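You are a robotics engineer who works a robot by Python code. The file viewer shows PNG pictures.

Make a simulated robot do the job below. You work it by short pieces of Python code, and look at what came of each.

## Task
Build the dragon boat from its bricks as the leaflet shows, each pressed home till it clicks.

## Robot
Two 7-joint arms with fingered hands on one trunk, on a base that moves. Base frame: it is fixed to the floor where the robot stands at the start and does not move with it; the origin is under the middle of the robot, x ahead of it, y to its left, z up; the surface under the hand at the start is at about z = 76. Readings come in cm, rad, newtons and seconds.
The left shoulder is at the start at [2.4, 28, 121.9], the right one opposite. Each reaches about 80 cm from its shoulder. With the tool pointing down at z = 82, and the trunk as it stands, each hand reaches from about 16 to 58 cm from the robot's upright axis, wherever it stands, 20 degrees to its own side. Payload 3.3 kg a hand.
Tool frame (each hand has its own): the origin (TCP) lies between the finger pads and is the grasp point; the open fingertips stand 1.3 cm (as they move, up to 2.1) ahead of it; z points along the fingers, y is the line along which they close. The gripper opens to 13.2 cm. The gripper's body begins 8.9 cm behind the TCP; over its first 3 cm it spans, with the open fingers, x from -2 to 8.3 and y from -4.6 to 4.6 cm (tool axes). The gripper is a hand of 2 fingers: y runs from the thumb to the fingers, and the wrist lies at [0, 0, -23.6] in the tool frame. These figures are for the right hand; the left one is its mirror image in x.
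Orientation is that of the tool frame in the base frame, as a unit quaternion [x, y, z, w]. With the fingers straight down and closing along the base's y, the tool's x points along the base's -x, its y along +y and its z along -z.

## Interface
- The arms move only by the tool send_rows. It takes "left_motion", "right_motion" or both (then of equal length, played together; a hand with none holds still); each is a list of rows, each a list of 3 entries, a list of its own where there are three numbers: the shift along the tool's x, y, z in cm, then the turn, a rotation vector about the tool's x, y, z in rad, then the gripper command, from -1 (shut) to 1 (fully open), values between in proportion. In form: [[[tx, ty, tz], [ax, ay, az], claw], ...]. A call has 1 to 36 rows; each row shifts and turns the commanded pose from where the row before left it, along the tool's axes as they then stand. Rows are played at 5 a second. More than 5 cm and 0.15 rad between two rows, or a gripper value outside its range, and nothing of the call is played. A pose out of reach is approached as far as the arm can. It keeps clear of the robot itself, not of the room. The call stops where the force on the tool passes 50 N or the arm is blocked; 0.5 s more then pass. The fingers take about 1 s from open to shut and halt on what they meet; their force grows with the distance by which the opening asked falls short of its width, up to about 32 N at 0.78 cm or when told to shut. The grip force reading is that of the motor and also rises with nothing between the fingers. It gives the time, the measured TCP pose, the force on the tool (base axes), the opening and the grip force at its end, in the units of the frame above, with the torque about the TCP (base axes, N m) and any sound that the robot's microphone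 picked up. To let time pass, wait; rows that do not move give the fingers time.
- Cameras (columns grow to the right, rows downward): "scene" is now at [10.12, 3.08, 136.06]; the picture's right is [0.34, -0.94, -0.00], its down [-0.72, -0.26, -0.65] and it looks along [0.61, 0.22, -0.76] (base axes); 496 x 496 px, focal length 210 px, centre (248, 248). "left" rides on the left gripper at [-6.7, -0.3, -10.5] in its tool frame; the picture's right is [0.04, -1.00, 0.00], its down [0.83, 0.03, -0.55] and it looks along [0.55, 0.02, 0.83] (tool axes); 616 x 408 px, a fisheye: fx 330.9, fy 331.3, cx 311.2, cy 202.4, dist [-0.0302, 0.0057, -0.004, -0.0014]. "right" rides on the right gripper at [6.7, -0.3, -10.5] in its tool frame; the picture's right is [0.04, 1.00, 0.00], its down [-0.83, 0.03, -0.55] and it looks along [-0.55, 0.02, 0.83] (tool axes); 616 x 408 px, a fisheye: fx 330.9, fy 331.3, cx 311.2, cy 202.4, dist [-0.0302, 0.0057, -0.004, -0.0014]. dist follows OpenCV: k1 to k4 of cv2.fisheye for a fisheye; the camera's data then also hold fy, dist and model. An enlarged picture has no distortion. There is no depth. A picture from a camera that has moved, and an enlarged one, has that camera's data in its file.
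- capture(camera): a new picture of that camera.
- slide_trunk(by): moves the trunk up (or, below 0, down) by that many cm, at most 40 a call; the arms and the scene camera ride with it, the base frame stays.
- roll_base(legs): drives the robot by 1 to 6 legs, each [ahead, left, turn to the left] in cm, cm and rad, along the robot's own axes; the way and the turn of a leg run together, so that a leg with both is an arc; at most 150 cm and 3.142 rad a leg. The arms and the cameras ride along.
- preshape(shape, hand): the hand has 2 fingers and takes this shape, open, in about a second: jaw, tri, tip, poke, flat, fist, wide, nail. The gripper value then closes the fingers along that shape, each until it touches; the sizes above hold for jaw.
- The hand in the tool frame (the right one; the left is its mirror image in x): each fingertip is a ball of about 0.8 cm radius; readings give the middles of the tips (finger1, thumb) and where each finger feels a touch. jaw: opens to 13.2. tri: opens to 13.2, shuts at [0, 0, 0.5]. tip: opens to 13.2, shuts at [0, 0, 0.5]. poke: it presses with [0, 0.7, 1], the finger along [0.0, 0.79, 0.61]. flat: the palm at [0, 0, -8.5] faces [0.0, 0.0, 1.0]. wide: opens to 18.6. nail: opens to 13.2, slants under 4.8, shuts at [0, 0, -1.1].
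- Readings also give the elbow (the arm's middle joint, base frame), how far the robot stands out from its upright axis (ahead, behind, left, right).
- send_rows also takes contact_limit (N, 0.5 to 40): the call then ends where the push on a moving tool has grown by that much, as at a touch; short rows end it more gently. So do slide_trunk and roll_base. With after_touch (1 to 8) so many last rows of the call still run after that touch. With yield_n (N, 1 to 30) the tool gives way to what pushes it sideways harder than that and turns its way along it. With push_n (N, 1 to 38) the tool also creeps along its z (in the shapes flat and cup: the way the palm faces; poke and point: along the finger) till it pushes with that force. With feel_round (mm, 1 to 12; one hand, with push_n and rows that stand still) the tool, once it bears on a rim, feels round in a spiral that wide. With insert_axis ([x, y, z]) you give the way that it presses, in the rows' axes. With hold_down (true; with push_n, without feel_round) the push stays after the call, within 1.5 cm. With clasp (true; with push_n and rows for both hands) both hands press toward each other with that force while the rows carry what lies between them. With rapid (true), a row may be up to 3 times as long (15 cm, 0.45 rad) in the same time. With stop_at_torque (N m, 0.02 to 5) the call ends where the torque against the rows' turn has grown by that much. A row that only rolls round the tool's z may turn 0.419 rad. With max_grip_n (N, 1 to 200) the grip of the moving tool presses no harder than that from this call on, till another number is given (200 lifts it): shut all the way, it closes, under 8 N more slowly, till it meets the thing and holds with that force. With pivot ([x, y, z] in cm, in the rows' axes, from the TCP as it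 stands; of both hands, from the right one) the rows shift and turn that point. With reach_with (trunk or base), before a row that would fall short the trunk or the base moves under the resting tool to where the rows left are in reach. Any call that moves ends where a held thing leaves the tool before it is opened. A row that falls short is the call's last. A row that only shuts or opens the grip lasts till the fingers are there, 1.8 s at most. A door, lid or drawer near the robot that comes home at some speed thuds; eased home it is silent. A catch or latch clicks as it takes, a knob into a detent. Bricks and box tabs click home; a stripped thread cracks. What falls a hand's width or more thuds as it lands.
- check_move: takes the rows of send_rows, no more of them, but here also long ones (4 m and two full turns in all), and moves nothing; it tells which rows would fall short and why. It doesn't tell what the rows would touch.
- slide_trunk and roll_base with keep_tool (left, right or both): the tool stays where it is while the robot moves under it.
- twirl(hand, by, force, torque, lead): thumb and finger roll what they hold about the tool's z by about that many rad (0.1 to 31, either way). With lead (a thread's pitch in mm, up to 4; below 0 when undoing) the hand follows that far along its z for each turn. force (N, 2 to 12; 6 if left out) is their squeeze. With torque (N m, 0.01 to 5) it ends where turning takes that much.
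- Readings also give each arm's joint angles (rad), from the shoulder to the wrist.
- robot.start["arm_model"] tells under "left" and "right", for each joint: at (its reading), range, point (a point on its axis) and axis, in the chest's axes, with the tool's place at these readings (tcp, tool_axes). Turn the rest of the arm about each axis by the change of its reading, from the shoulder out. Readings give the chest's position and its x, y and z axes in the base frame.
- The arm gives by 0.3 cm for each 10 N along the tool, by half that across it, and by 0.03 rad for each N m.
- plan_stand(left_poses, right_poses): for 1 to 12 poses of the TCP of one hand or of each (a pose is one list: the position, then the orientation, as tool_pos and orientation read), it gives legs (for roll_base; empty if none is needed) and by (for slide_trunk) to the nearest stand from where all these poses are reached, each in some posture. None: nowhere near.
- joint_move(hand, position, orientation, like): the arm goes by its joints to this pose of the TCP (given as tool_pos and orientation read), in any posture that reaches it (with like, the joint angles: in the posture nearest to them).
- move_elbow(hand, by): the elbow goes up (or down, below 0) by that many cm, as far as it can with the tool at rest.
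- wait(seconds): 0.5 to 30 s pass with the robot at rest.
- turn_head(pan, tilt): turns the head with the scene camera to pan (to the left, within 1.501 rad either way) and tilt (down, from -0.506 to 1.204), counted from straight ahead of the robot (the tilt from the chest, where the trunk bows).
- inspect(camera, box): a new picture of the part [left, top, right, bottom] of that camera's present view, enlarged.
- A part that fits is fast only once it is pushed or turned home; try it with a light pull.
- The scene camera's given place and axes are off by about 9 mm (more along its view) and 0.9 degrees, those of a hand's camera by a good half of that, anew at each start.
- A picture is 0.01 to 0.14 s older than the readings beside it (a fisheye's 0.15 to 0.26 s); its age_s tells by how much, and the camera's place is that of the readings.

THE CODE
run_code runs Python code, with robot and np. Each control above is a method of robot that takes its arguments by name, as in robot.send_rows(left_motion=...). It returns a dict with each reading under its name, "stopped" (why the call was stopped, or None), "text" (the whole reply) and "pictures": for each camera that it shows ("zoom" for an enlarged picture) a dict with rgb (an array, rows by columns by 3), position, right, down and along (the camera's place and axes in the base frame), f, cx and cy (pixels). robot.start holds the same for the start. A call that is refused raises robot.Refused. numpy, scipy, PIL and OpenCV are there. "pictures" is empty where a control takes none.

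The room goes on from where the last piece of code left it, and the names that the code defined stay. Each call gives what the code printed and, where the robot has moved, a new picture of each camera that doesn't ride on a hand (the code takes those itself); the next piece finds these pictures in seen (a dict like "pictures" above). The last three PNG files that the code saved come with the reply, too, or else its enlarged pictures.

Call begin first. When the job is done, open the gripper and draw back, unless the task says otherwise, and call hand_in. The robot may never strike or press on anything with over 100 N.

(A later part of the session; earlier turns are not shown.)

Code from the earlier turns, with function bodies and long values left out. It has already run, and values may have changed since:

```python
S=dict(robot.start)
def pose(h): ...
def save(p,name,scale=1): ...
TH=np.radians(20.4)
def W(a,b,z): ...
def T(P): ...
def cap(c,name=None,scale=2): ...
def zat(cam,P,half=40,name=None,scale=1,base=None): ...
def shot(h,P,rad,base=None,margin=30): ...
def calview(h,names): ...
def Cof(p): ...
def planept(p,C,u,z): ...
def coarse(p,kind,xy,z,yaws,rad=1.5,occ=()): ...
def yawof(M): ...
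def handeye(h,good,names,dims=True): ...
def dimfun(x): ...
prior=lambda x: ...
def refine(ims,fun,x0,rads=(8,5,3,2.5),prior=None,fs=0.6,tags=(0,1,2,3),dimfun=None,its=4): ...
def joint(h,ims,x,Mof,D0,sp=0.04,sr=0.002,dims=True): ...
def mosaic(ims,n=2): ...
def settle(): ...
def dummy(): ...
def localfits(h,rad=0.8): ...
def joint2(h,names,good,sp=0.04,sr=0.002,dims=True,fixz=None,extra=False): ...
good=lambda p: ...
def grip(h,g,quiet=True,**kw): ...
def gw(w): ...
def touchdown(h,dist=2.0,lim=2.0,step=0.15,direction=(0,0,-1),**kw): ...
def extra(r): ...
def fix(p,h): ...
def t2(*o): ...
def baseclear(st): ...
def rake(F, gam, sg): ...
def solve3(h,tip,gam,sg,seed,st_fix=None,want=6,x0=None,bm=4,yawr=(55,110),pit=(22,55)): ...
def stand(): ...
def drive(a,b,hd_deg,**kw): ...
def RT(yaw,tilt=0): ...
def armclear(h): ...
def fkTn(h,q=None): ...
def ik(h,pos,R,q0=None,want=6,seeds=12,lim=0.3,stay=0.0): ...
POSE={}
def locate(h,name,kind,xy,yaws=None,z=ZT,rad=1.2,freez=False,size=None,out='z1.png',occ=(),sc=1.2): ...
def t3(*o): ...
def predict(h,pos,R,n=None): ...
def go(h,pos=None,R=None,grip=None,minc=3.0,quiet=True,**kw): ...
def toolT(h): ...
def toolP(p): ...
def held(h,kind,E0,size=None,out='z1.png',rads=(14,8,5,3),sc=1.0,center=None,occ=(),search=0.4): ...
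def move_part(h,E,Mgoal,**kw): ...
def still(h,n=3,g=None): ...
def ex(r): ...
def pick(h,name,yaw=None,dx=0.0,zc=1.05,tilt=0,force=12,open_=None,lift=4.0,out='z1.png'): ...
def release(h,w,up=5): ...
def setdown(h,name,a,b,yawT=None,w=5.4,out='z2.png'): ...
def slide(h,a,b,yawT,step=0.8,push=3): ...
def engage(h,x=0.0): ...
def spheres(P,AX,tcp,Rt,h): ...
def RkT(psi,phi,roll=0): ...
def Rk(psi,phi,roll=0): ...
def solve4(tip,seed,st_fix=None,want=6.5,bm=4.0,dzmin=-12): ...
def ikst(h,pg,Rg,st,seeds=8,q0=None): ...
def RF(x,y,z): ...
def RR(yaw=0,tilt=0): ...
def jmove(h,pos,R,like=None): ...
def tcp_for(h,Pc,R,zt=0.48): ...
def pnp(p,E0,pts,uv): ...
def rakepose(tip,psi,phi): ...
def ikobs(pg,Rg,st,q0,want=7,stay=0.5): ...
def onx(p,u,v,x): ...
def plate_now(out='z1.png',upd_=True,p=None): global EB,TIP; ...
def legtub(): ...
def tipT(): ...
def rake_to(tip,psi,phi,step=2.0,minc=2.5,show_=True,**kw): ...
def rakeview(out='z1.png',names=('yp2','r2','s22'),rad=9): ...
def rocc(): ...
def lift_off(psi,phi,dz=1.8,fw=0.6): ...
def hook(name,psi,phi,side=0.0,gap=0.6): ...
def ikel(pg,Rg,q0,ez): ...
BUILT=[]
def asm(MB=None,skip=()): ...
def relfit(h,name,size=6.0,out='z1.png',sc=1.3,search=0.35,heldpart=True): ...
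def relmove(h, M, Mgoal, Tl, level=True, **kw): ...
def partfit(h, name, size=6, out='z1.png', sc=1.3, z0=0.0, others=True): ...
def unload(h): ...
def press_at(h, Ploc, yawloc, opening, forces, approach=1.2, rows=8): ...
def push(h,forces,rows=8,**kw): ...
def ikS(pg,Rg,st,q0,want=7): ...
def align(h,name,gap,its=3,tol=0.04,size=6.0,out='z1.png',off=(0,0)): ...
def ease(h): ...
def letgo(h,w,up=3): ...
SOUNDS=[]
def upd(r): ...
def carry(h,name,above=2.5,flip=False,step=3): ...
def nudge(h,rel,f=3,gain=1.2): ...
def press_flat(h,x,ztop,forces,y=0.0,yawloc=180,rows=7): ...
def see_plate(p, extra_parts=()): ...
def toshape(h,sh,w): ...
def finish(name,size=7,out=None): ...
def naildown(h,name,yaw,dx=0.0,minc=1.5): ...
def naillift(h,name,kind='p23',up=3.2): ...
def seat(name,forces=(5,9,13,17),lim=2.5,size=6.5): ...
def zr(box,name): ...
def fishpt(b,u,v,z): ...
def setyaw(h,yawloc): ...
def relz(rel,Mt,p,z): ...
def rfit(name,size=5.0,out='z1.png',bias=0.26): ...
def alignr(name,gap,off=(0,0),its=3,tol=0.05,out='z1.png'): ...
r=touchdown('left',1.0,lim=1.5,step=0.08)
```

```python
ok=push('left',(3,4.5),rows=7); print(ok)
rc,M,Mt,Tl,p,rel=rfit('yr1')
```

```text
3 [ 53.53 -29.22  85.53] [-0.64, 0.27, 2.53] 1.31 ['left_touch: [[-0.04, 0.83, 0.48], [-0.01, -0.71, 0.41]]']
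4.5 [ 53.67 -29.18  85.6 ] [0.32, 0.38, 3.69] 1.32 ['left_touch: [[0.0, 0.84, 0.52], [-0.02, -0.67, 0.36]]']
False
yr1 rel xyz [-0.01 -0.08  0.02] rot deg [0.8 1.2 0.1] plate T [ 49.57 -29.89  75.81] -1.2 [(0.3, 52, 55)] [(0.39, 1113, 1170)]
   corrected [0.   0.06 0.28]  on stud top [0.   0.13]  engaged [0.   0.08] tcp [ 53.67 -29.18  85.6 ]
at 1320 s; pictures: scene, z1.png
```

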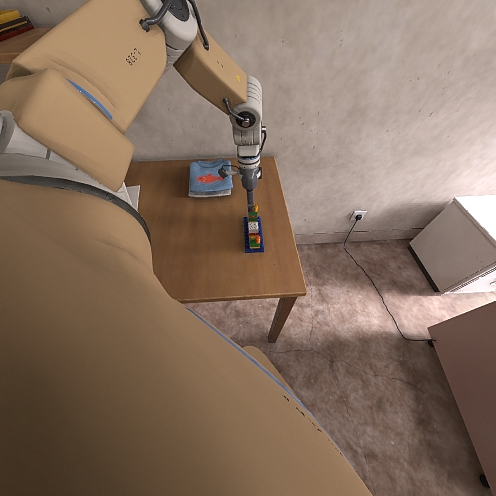

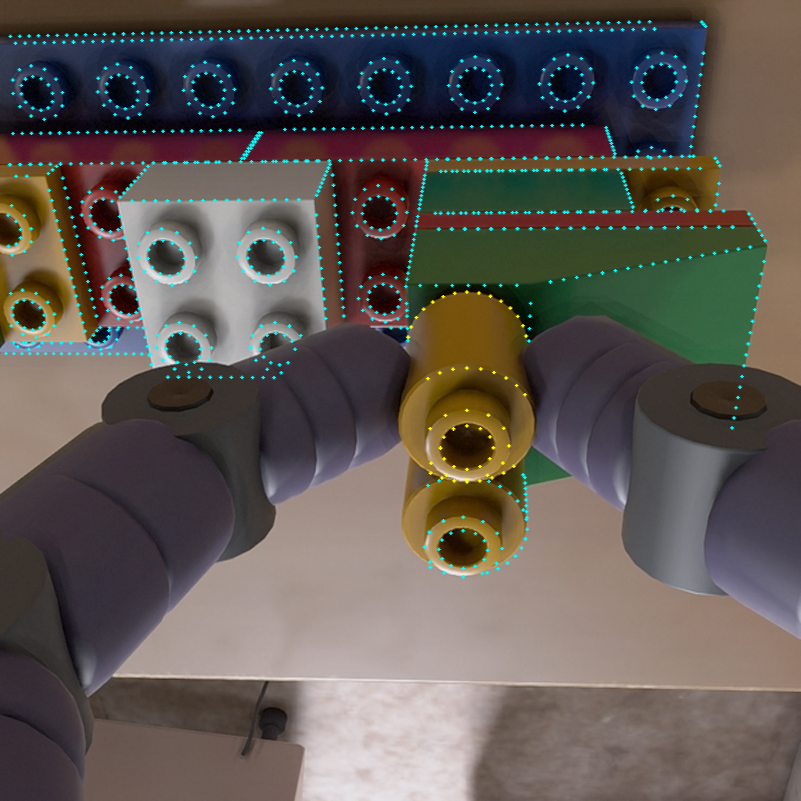

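```python
ok=push('left',(6,7.5),rows=7); print(ok)
rc,M,Mt,Tl,p,rel=rfit('yr1')
```

```text
>> heard: click
6 [ 53.53 -29.32  85.28] [-0.52, -0.03, 3.69] 1.51 ['left_touch: [[-0.02, 0.77, 0.4], [-0.04, -0.86, 0.39]]', 'heard: click']
True
yr1 rel xyz [-0.   -0.1  -0.23] rot deg [ 0.9 -0.1  0.1] plate T [ 49.38 -29.96  76.03] -1.3 [(0.33, 52, 55)] [(0.38, 1054, 1121)]
   corrected [0.   0.04 0.03]  on stud top [0.01 0.25]  engaged [0.01 0.2 ] tcp [ 53.53 -29.32  85.28]
at 1322 s; pictures: scene, z1.png
```

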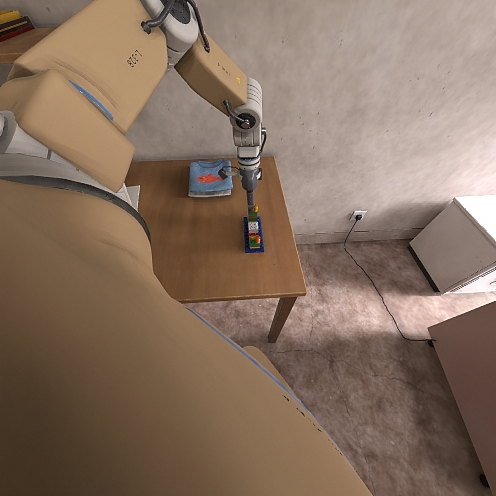

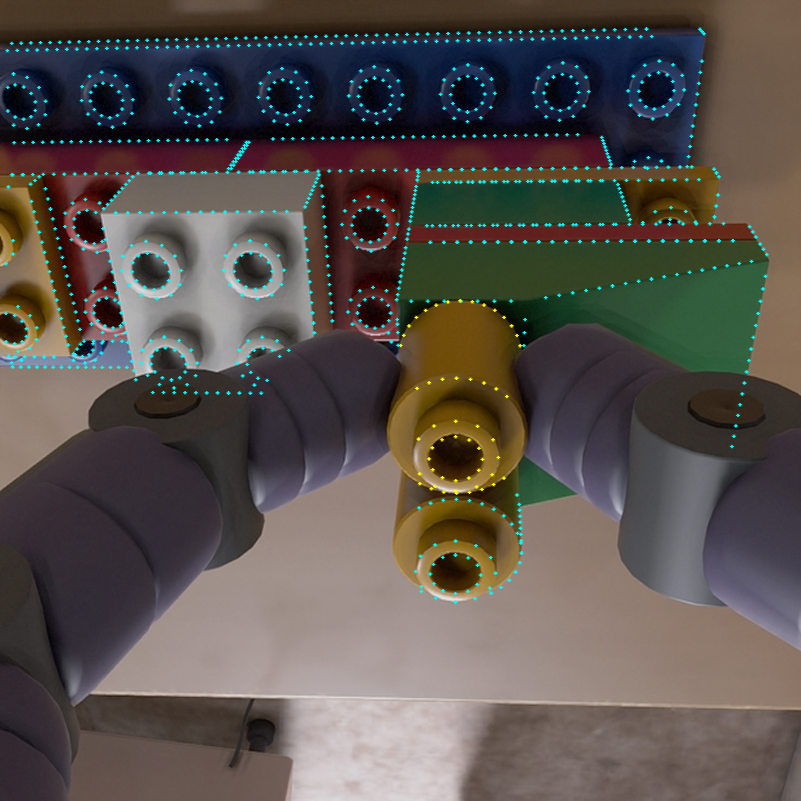

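```python
letgo('left',3.8,up=4.5); settle(); BUILT.append('yr1')
go('left',W(50,-20,91),RT(90,0),grip=1,step=2.5)
go('left',W(49.5,-16,85.5),RT(90,-33),step=2); settle()
MB=POSE['blue'][1]
b=cap('left'); save(np.ascontiguousarray(b['rgb'][::-1,::-1]),'a.png',1.5)
for x,z,n in ((-4.5,3.5,'b.png'),(4.5,5,'z1.png')):
    p=shot('left',ap(MB,[x,0,z]),6,base=b,margin=5); save(np.ascontiguousarray(p['rgb'][::-1,::-1]),n,1.5)
print(SOUNDS)
```

```text
[(822.3, 'heard: click'), (895.8, 'heard: click'), (979.5, 'heard: click'), (1016.5, 'heard: click'), (1049.0, 'heard: click'), (1085.8, 'heard: click'), (1130.4, 'heard: click'), (1201.1, 'heard: click'), (1239.6, 'heard: click'), (1277.2, 'heard: click'), (1321.9, 'heard: click')]
at 1331 s; pictures: scene, a.png, b.png, z1.png
```

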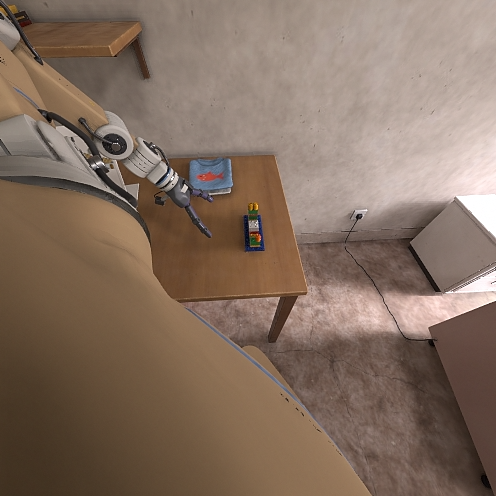

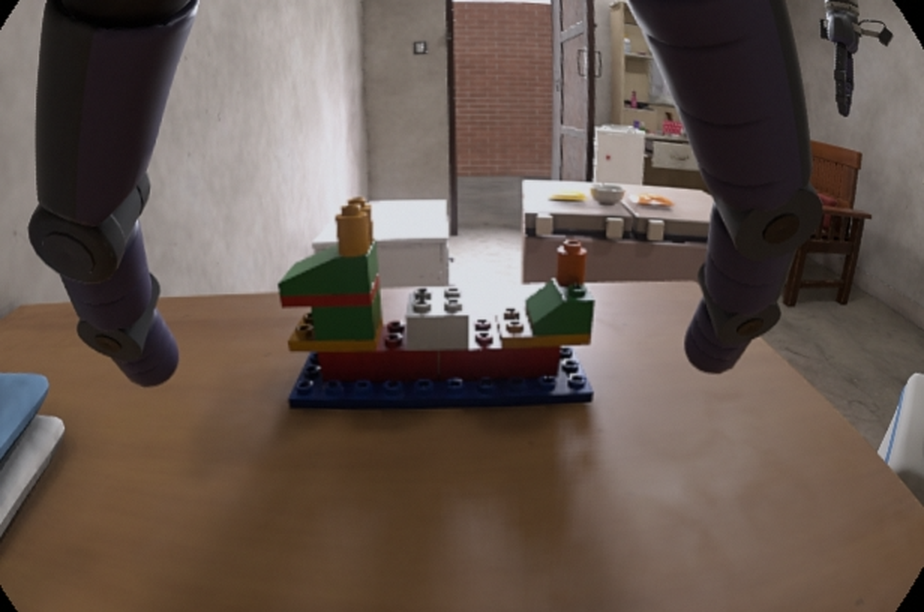

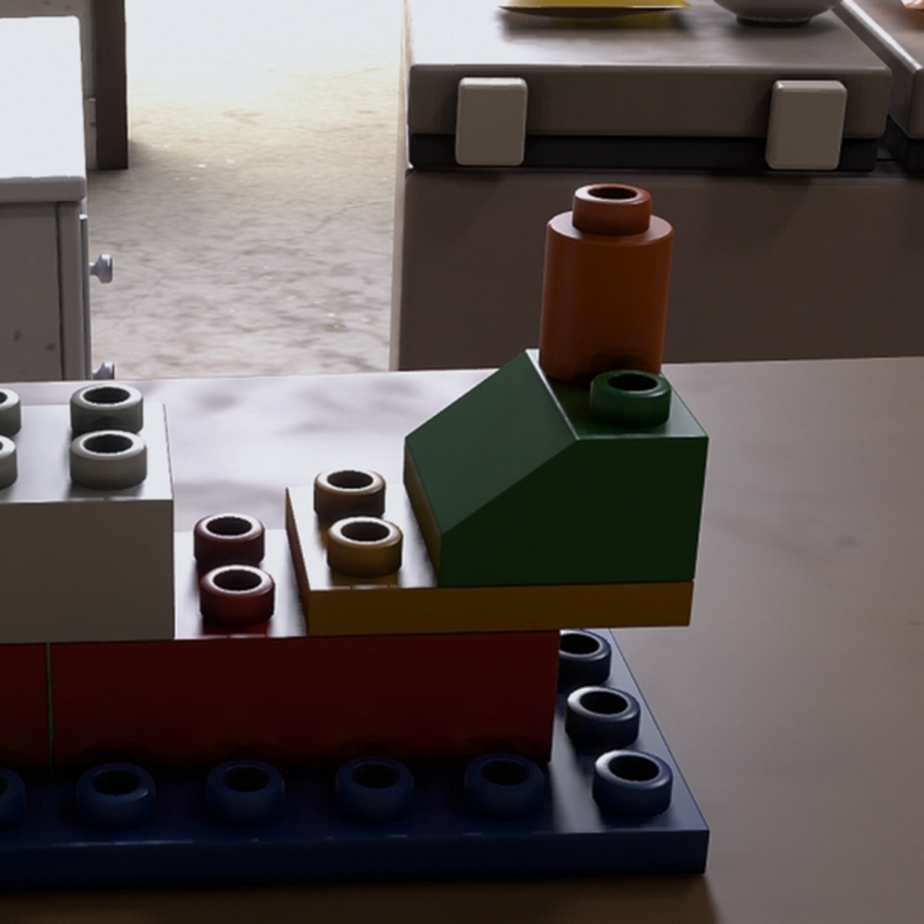

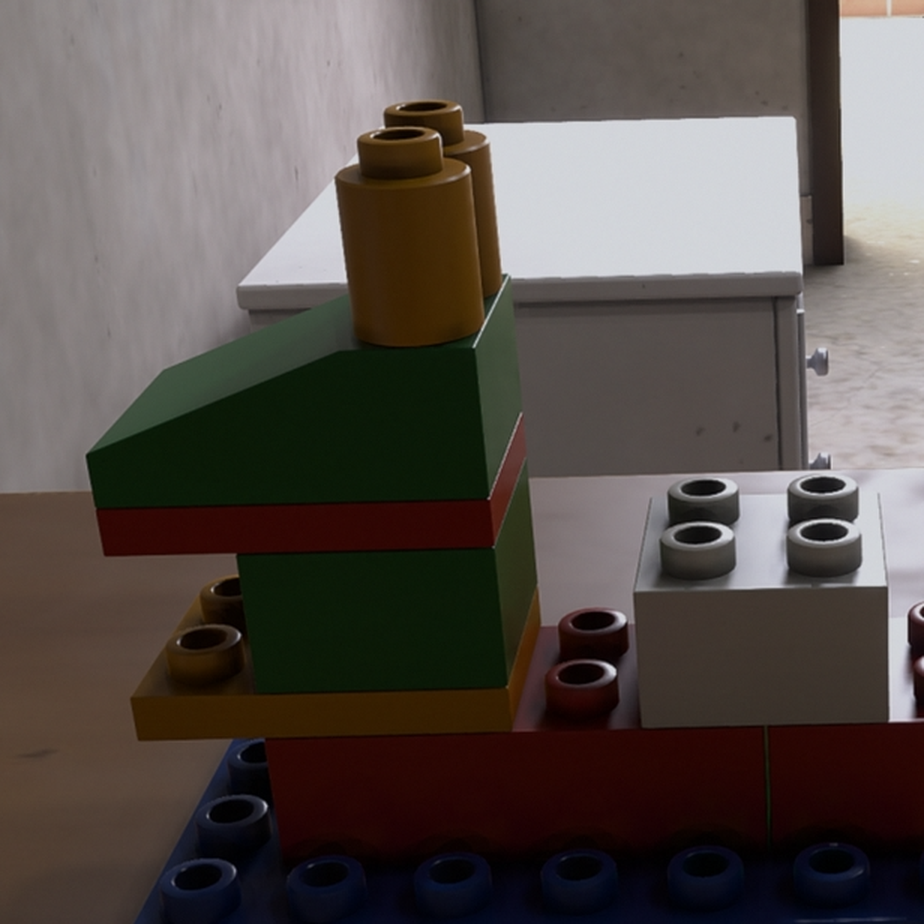

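```python
go('left',W(49.5,-22,92),RT(90,0),step=2.5)
go('left',W(49.5,-33,93),RT(90,12),step=2.5); settle()
b=cap('left'); p=shot('left',ap(MB,[0,0,3]),10,base=b,margin=5); save(p,'a.png',1.5)
go('left',W(45,-24,93),RT(135,0),step=2.5)
go('left',W(39,-27,89),RT(180,-18),step=2); settle()
b=cap('left'); p=shot('left',ap(MB,[-1,0,4.5]),7.5,base=b,margin=5); save(np.ascontiguousarray(p['rgb'][::-1,::-1]),'b.png',1.5)
print(armclear('left'),S['left_joint angles'])
```

```text
{} [-1.089, 2.527, 0.707, 2.388, -1.162, -0.3, 2.587]
at 1338 s; pictures: scene, a.png, b.png
```

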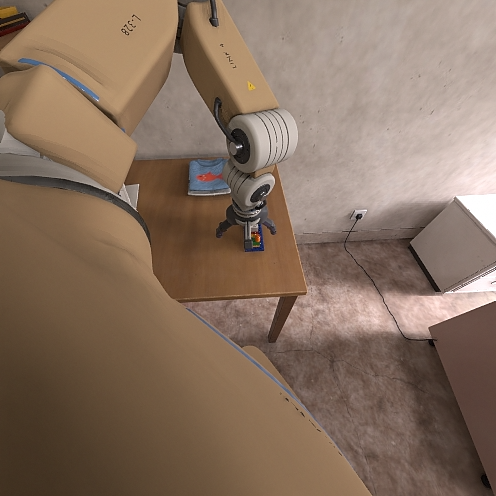

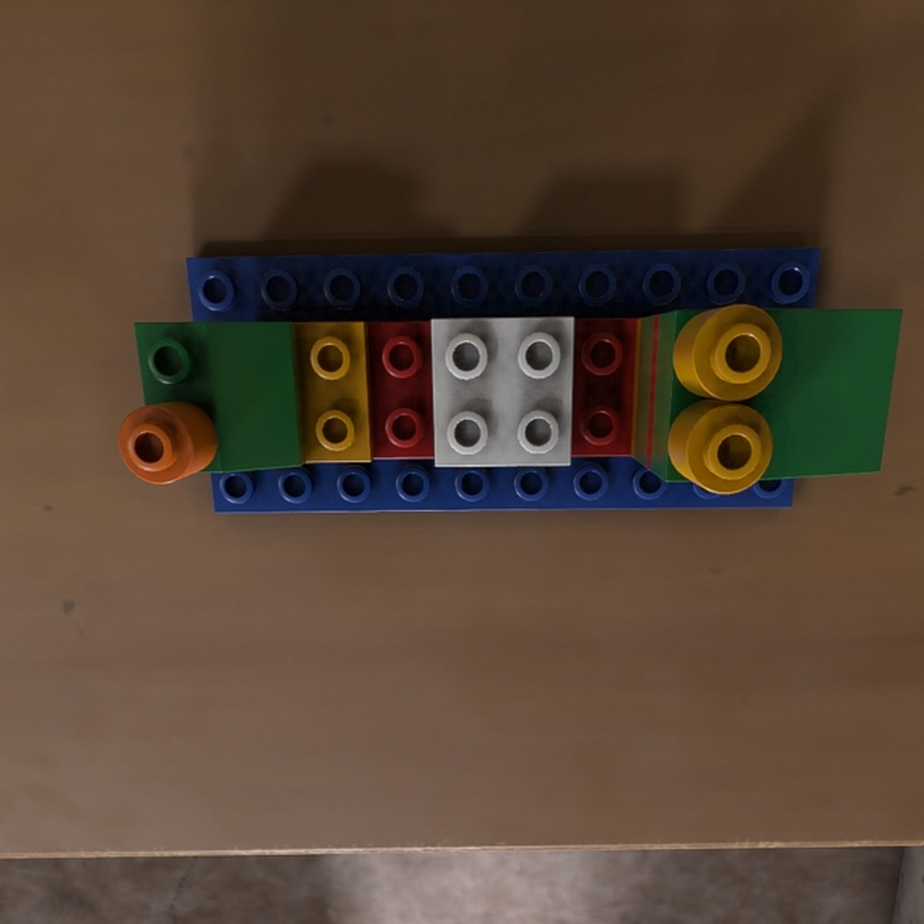

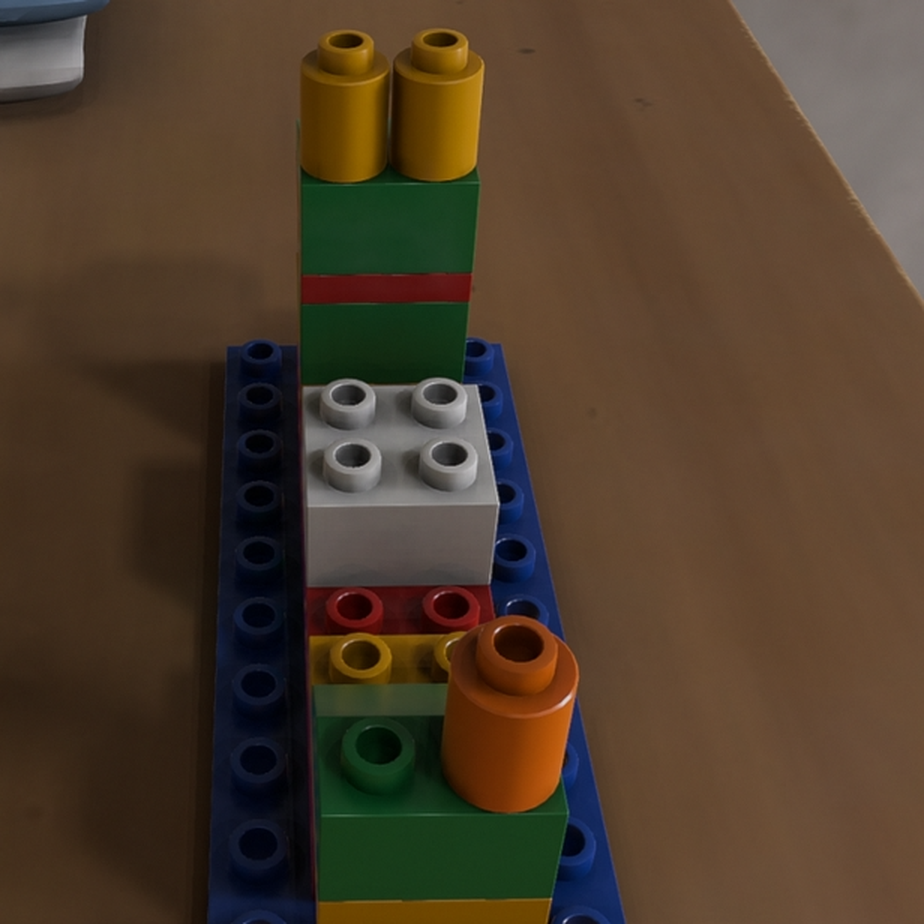

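```python
go('left',W(42,-22,96),RT(165,0),step=2.5)
go('left',W(41,0,97),RT(170,0),grip=1,step=3)
grip('right',1); r=upd(robot.wait(seconds=2))
print(T(pose('left')[0]),T(pose('right')[0]),S['left_width'],S['right_width'],S['left_mean force'],S['right_mean force'],armclear('left'),SOUNDS[-1])
save(np.ascontiguousarray(cap('left')['rgb'][::-1,::-1]),'a.png',1.5)
p=zat('scene',ap(MB,[0,0,3]),40); save(p,'b.png',1.2)
```

```text
[40.96 -0.11 97.  ] [-10.88 -63.11  96.4 ] 13.02 13.21 [-0.02, -0.08, 0.03] [-0.03, 0.14, -0.07] {} (1321.9, 'heard: click')
at 1345 s; pictures: scene, a.png, b.png
```

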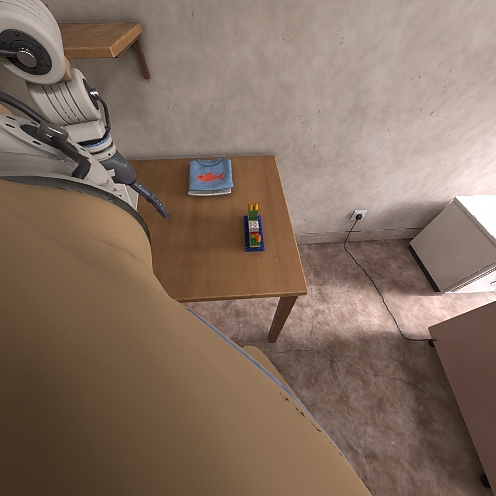

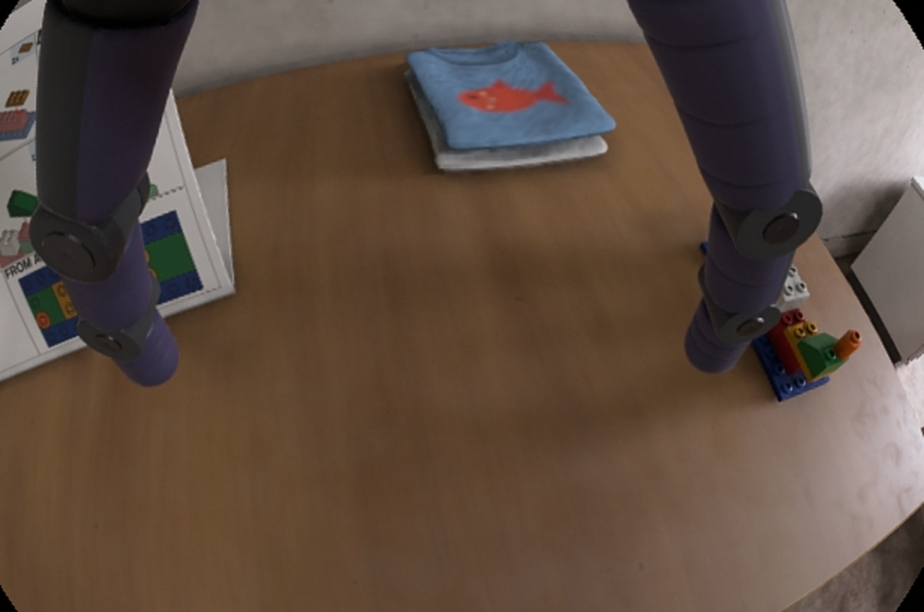

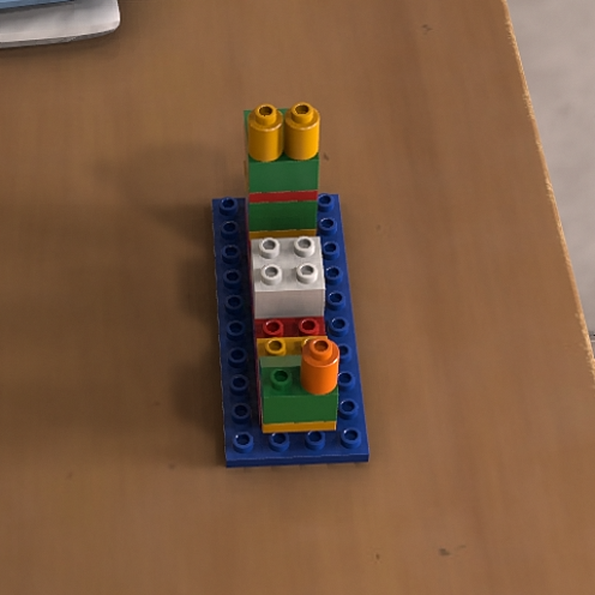

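Request:
hand_in()

```text
Handed in.
```

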